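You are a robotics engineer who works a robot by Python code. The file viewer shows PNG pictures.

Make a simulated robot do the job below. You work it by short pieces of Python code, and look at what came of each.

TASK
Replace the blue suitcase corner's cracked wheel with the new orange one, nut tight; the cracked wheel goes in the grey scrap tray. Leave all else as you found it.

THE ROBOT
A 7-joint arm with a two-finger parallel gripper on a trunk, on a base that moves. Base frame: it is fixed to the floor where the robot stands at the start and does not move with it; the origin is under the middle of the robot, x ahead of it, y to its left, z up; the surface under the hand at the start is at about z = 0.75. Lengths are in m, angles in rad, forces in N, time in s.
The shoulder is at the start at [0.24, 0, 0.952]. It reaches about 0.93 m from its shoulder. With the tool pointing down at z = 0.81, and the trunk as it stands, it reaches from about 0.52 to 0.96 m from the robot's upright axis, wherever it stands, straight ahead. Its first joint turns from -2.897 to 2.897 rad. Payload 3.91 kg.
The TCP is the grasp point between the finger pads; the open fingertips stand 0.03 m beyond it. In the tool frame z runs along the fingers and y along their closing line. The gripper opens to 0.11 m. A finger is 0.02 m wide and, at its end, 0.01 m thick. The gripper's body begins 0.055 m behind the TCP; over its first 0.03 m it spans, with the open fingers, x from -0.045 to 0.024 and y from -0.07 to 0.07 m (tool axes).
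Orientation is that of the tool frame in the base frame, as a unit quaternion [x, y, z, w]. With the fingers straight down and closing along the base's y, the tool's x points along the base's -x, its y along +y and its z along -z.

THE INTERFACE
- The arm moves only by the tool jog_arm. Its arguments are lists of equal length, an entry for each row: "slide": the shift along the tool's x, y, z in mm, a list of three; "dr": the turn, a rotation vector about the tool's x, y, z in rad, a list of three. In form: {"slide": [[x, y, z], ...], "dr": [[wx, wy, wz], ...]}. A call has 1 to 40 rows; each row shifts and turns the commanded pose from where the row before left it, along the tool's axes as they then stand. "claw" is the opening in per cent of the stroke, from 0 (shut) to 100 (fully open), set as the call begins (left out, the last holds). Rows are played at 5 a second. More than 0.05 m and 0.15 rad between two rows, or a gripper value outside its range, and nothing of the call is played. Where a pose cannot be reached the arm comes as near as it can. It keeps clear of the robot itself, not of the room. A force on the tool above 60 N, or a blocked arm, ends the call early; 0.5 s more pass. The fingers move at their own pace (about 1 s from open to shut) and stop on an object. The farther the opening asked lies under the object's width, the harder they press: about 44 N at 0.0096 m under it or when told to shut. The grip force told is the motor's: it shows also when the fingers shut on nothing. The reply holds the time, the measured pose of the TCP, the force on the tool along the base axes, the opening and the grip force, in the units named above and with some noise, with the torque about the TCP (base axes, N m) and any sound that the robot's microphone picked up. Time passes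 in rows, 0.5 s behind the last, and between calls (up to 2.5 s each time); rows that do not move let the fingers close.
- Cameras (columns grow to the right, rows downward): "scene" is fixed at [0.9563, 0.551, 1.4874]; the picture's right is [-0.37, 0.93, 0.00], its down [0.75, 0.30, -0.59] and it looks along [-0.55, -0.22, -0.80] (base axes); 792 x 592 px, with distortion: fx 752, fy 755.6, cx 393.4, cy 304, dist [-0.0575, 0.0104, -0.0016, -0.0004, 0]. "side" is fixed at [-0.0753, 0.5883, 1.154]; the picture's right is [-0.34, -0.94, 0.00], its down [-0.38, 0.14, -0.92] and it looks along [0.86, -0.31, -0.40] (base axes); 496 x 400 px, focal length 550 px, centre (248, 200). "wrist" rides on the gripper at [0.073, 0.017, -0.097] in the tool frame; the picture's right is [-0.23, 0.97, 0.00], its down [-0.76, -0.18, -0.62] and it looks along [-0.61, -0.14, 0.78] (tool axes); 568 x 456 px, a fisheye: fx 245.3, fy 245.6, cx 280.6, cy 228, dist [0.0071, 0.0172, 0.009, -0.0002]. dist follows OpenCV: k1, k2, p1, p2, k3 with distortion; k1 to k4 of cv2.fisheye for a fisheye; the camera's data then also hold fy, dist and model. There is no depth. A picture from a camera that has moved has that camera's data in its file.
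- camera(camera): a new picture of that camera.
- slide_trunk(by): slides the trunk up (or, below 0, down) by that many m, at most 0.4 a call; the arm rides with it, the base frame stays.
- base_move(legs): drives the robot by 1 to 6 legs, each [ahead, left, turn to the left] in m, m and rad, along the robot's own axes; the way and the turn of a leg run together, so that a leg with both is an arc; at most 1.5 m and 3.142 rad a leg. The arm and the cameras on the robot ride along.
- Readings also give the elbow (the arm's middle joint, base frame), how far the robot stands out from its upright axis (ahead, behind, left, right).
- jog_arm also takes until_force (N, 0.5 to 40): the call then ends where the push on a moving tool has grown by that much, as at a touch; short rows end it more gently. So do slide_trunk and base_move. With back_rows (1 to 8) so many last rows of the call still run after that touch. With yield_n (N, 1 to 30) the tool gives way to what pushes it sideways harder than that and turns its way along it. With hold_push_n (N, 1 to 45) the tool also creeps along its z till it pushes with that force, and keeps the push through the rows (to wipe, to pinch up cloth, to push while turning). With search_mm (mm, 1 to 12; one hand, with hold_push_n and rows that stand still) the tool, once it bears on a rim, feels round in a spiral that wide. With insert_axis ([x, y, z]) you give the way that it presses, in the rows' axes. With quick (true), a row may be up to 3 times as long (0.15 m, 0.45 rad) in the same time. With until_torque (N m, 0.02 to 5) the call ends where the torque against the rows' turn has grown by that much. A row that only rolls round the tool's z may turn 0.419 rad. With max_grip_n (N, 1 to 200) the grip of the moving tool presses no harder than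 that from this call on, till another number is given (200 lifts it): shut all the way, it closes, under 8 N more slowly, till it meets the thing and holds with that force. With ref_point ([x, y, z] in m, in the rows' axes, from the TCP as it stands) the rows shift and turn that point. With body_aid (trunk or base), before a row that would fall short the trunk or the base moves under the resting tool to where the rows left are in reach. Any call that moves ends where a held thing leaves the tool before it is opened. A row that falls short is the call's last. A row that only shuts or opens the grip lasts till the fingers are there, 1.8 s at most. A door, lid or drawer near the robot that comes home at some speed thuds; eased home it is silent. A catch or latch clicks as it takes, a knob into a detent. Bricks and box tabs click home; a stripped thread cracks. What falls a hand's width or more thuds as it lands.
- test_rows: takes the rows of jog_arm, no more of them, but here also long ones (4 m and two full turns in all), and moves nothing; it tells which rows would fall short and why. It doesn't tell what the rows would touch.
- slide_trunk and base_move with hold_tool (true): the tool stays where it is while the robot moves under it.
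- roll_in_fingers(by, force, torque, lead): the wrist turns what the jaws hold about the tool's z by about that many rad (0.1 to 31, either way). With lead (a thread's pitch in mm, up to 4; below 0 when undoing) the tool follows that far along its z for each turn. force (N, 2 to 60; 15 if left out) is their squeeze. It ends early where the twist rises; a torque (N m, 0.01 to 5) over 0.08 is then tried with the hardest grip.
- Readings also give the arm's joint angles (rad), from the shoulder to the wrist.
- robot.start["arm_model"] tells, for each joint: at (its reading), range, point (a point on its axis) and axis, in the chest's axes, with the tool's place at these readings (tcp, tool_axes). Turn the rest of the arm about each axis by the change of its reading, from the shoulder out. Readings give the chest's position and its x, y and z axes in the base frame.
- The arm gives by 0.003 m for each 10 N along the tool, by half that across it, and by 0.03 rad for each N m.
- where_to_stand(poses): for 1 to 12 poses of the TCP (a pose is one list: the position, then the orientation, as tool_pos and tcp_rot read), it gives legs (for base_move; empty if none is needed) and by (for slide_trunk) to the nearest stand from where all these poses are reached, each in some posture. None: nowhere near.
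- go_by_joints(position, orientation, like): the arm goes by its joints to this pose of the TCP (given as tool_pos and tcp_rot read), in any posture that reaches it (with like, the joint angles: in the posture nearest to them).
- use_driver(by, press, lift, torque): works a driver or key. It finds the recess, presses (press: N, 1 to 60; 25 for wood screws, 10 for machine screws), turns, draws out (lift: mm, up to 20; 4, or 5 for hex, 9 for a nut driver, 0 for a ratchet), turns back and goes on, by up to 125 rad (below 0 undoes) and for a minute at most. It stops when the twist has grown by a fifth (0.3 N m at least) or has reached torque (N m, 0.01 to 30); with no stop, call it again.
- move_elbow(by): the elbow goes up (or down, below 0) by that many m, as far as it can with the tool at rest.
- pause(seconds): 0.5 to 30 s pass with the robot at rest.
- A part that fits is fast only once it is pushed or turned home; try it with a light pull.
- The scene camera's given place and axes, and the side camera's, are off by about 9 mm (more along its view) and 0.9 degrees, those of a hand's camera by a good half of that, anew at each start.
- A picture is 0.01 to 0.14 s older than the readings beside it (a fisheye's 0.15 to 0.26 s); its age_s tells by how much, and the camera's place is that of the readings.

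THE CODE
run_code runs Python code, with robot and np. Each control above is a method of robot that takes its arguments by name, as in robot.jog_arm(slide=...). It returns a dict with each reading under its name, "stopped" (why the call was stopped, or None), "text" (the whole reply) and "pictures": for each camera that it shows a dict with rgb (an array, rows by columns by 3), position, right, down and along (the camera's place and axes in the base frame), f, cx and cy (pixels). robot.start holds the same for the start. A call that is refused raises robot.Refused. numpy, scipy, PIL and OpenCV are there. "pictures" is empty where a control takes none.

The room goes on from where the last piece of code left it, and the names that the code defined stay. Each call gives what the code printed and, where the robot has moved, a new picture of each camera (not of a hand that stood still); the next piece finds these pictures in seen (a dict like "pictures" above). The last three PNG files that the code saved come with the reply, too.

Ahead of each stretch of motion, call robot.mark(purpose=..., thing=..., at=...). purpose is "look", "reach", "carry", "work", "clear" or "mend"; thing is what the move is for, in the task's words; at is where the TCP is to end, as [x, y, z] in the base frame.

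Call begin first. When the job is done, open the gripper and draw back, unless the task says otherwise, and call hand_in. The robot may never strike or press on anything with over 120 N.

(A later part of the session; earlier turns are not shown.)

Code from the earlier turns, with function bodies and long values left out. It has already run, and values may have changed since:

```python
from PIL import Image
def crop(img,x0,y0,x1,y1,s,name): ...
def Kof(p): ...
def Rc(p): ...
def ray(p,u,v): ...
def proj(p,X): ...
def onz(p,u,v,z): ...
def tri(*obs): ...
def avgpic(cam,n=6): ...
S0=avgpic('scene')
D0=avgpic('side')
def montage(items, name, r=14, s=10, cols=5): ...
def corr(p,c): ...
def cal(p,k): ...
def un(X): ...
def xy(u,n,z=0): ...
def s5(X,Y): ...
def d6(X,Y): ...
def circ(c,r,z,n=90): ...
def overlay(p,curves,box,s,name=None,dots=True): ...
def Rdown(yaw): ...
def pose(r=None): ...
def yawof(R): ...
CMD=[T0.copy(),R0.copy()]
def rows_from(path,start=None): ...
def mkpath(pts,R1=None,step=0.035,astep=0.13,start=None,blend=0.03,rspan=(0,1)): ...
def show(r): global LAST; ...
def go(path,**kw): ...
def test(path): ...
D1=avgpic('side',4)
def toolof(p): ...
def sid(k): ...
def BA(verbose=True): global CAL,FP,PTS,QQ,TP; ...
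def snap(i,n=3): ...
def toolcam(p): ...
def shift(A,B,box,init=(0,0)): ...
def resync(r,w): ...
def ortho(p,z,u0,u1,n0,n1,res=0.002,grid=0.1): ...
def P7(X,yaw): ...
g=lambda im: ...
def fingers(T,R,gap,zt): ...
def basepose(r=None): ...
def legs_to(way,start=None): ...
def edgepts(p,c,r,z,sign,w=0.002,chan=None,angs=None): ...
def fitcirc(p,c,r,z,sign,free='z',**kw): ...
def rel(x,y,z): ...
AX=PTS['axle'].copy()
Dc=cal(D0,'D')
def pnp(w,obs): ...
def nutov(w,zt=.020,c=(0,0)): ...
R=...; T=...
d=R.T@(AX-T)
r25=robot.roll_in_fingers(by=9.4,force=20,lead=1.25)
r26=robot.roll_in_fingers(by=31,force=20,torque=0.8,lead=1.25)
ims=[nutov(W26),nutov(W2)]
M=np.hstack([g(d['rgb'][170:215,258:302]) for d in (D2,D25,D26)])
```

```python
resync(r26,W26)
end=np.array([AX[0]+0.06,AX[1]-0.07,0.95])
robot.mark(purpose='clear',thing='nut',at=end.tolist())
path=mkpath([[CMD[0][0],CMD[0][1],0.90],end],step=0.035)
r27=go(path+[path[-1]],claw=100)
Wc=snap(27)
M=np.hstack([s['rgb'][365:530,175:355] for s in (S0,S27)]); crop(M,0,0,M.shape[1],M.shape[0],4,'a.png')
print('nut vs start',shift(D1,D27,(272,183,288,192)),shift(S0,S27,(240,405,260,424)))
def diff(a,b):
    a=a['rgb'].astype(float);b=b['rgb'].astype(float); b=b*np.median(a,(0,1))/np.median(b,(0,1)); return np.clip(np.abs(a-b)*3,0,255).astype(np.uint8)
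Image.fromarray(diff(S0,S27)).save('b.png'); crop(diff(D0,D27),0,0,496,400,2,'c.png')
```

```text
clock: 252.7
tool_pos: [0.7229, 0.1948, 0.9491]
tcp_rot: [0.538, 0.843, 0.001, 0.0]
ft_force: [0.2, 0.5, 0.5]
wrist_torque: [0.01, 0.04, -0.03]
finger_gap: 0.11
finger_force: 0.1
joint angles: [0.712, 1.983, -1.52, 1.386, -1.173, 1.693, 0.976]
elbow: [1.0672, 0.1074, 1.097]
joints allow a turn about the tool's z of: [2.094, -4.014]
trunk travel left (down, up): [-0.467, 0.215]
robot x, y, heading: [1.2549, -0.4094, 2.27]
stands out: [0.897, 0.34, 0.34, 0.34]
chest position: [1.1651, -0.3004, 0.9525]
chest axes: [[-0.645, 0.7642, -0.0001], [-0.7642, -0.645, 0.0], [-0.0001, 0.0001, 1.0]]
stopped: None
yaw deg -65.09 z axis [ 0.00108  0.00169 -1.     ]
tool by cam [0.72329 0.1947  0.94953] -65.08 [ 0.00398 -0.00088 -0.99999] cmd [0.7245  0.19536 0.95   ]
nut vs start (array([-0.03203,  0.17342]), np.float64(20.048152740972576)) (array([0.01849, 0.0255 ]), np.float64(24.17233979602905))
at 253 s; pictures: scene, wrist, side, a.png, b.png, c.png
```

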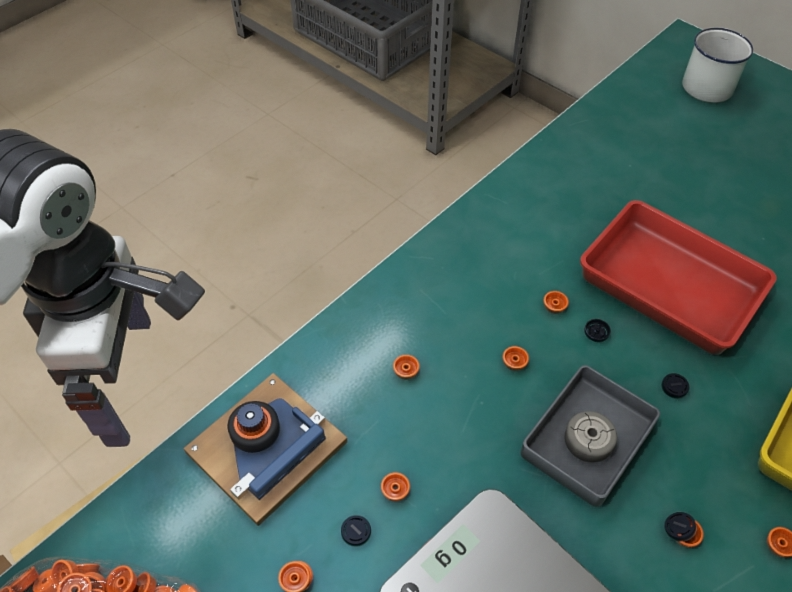

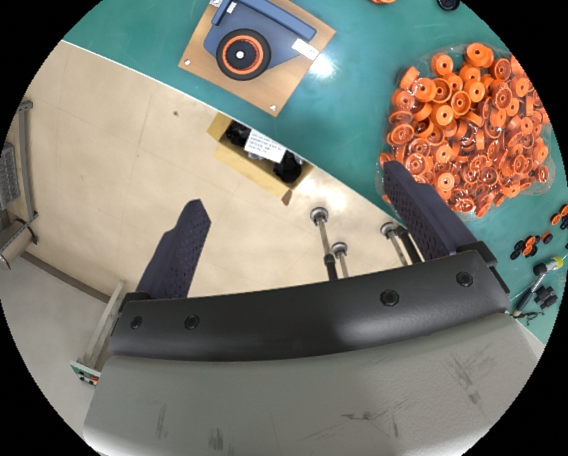

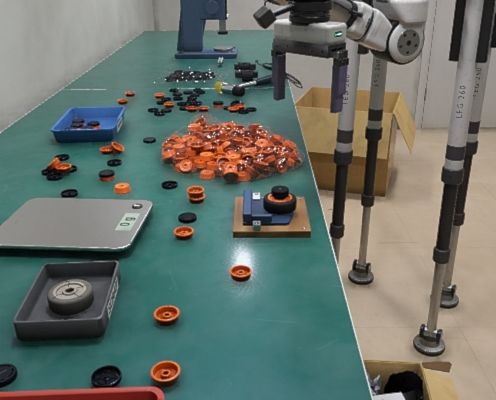

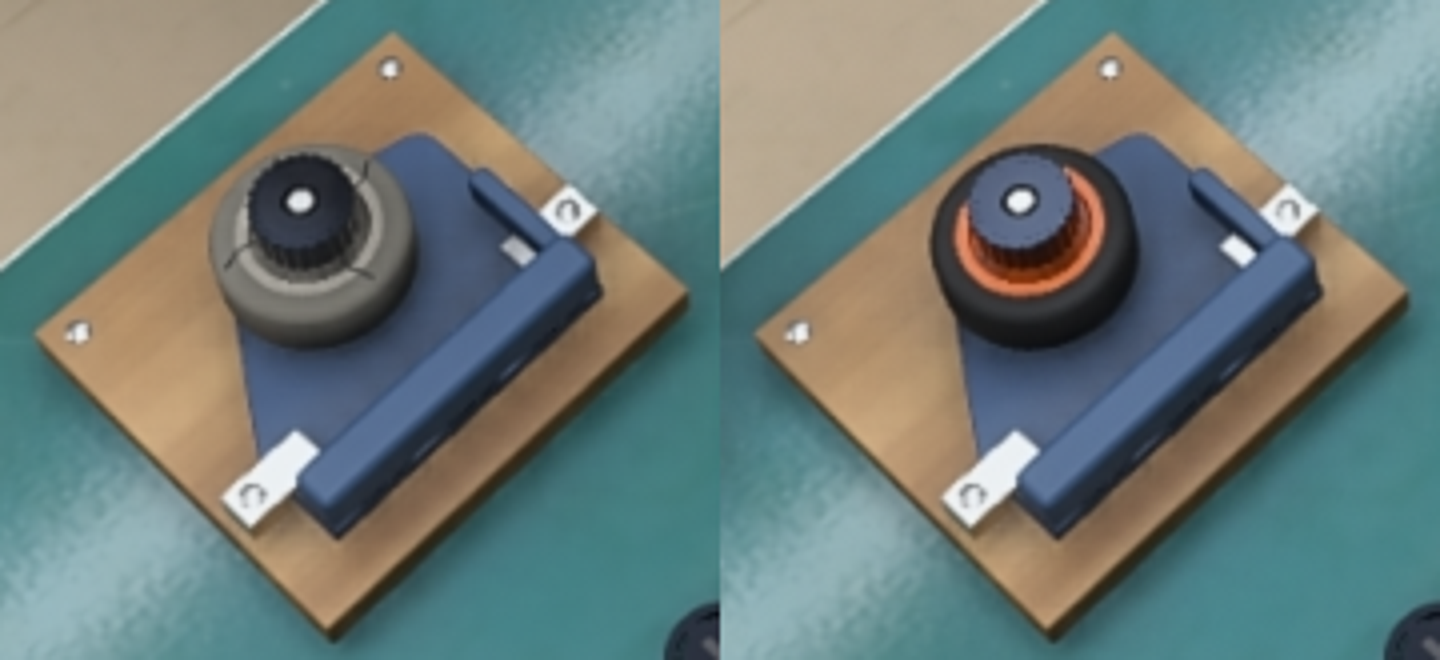

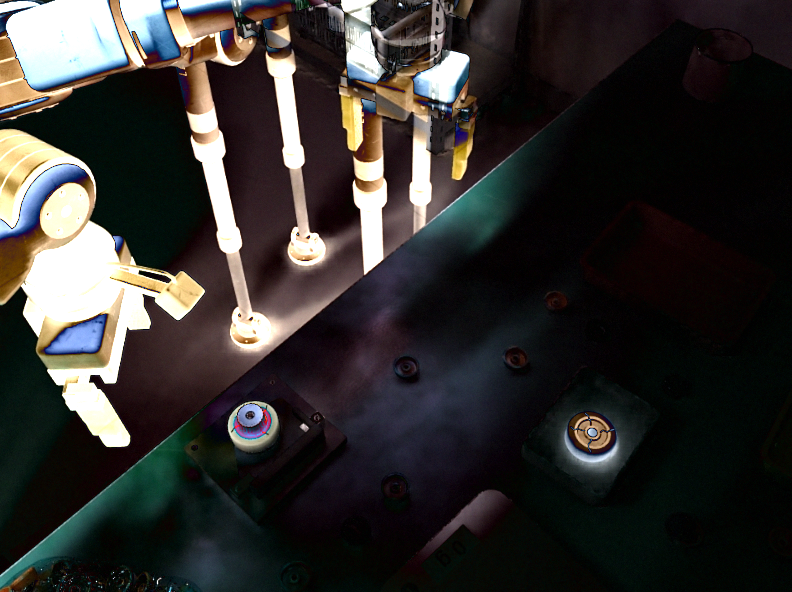

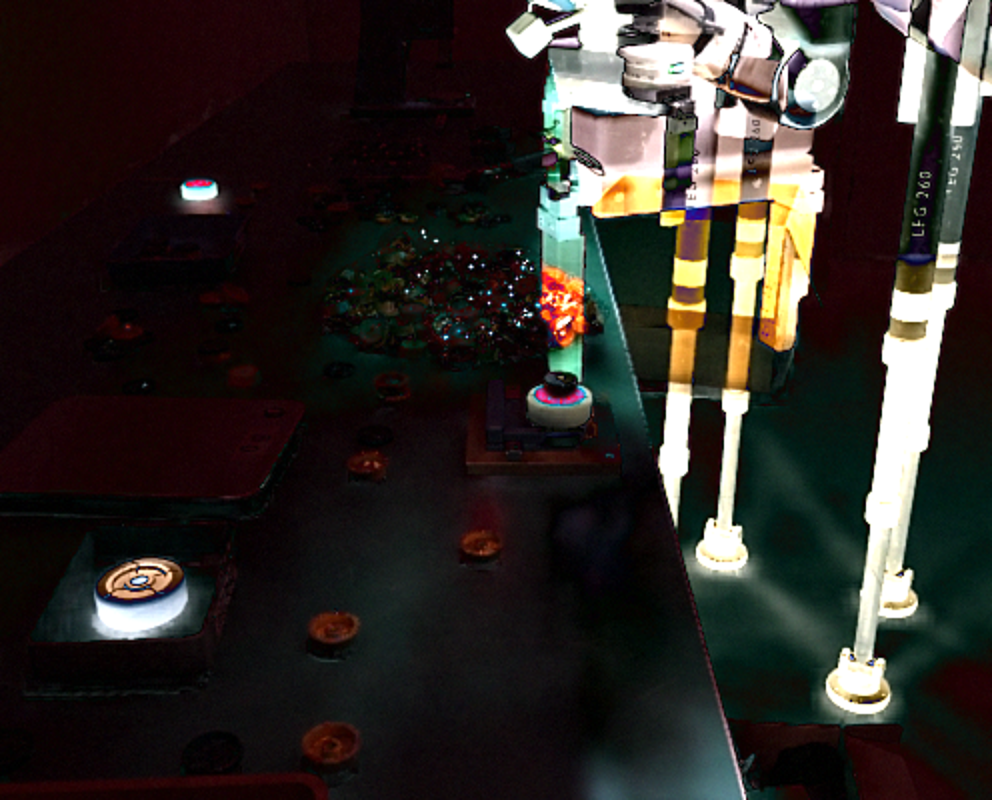

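Request:
hand_in()

```text
Handed in.
```

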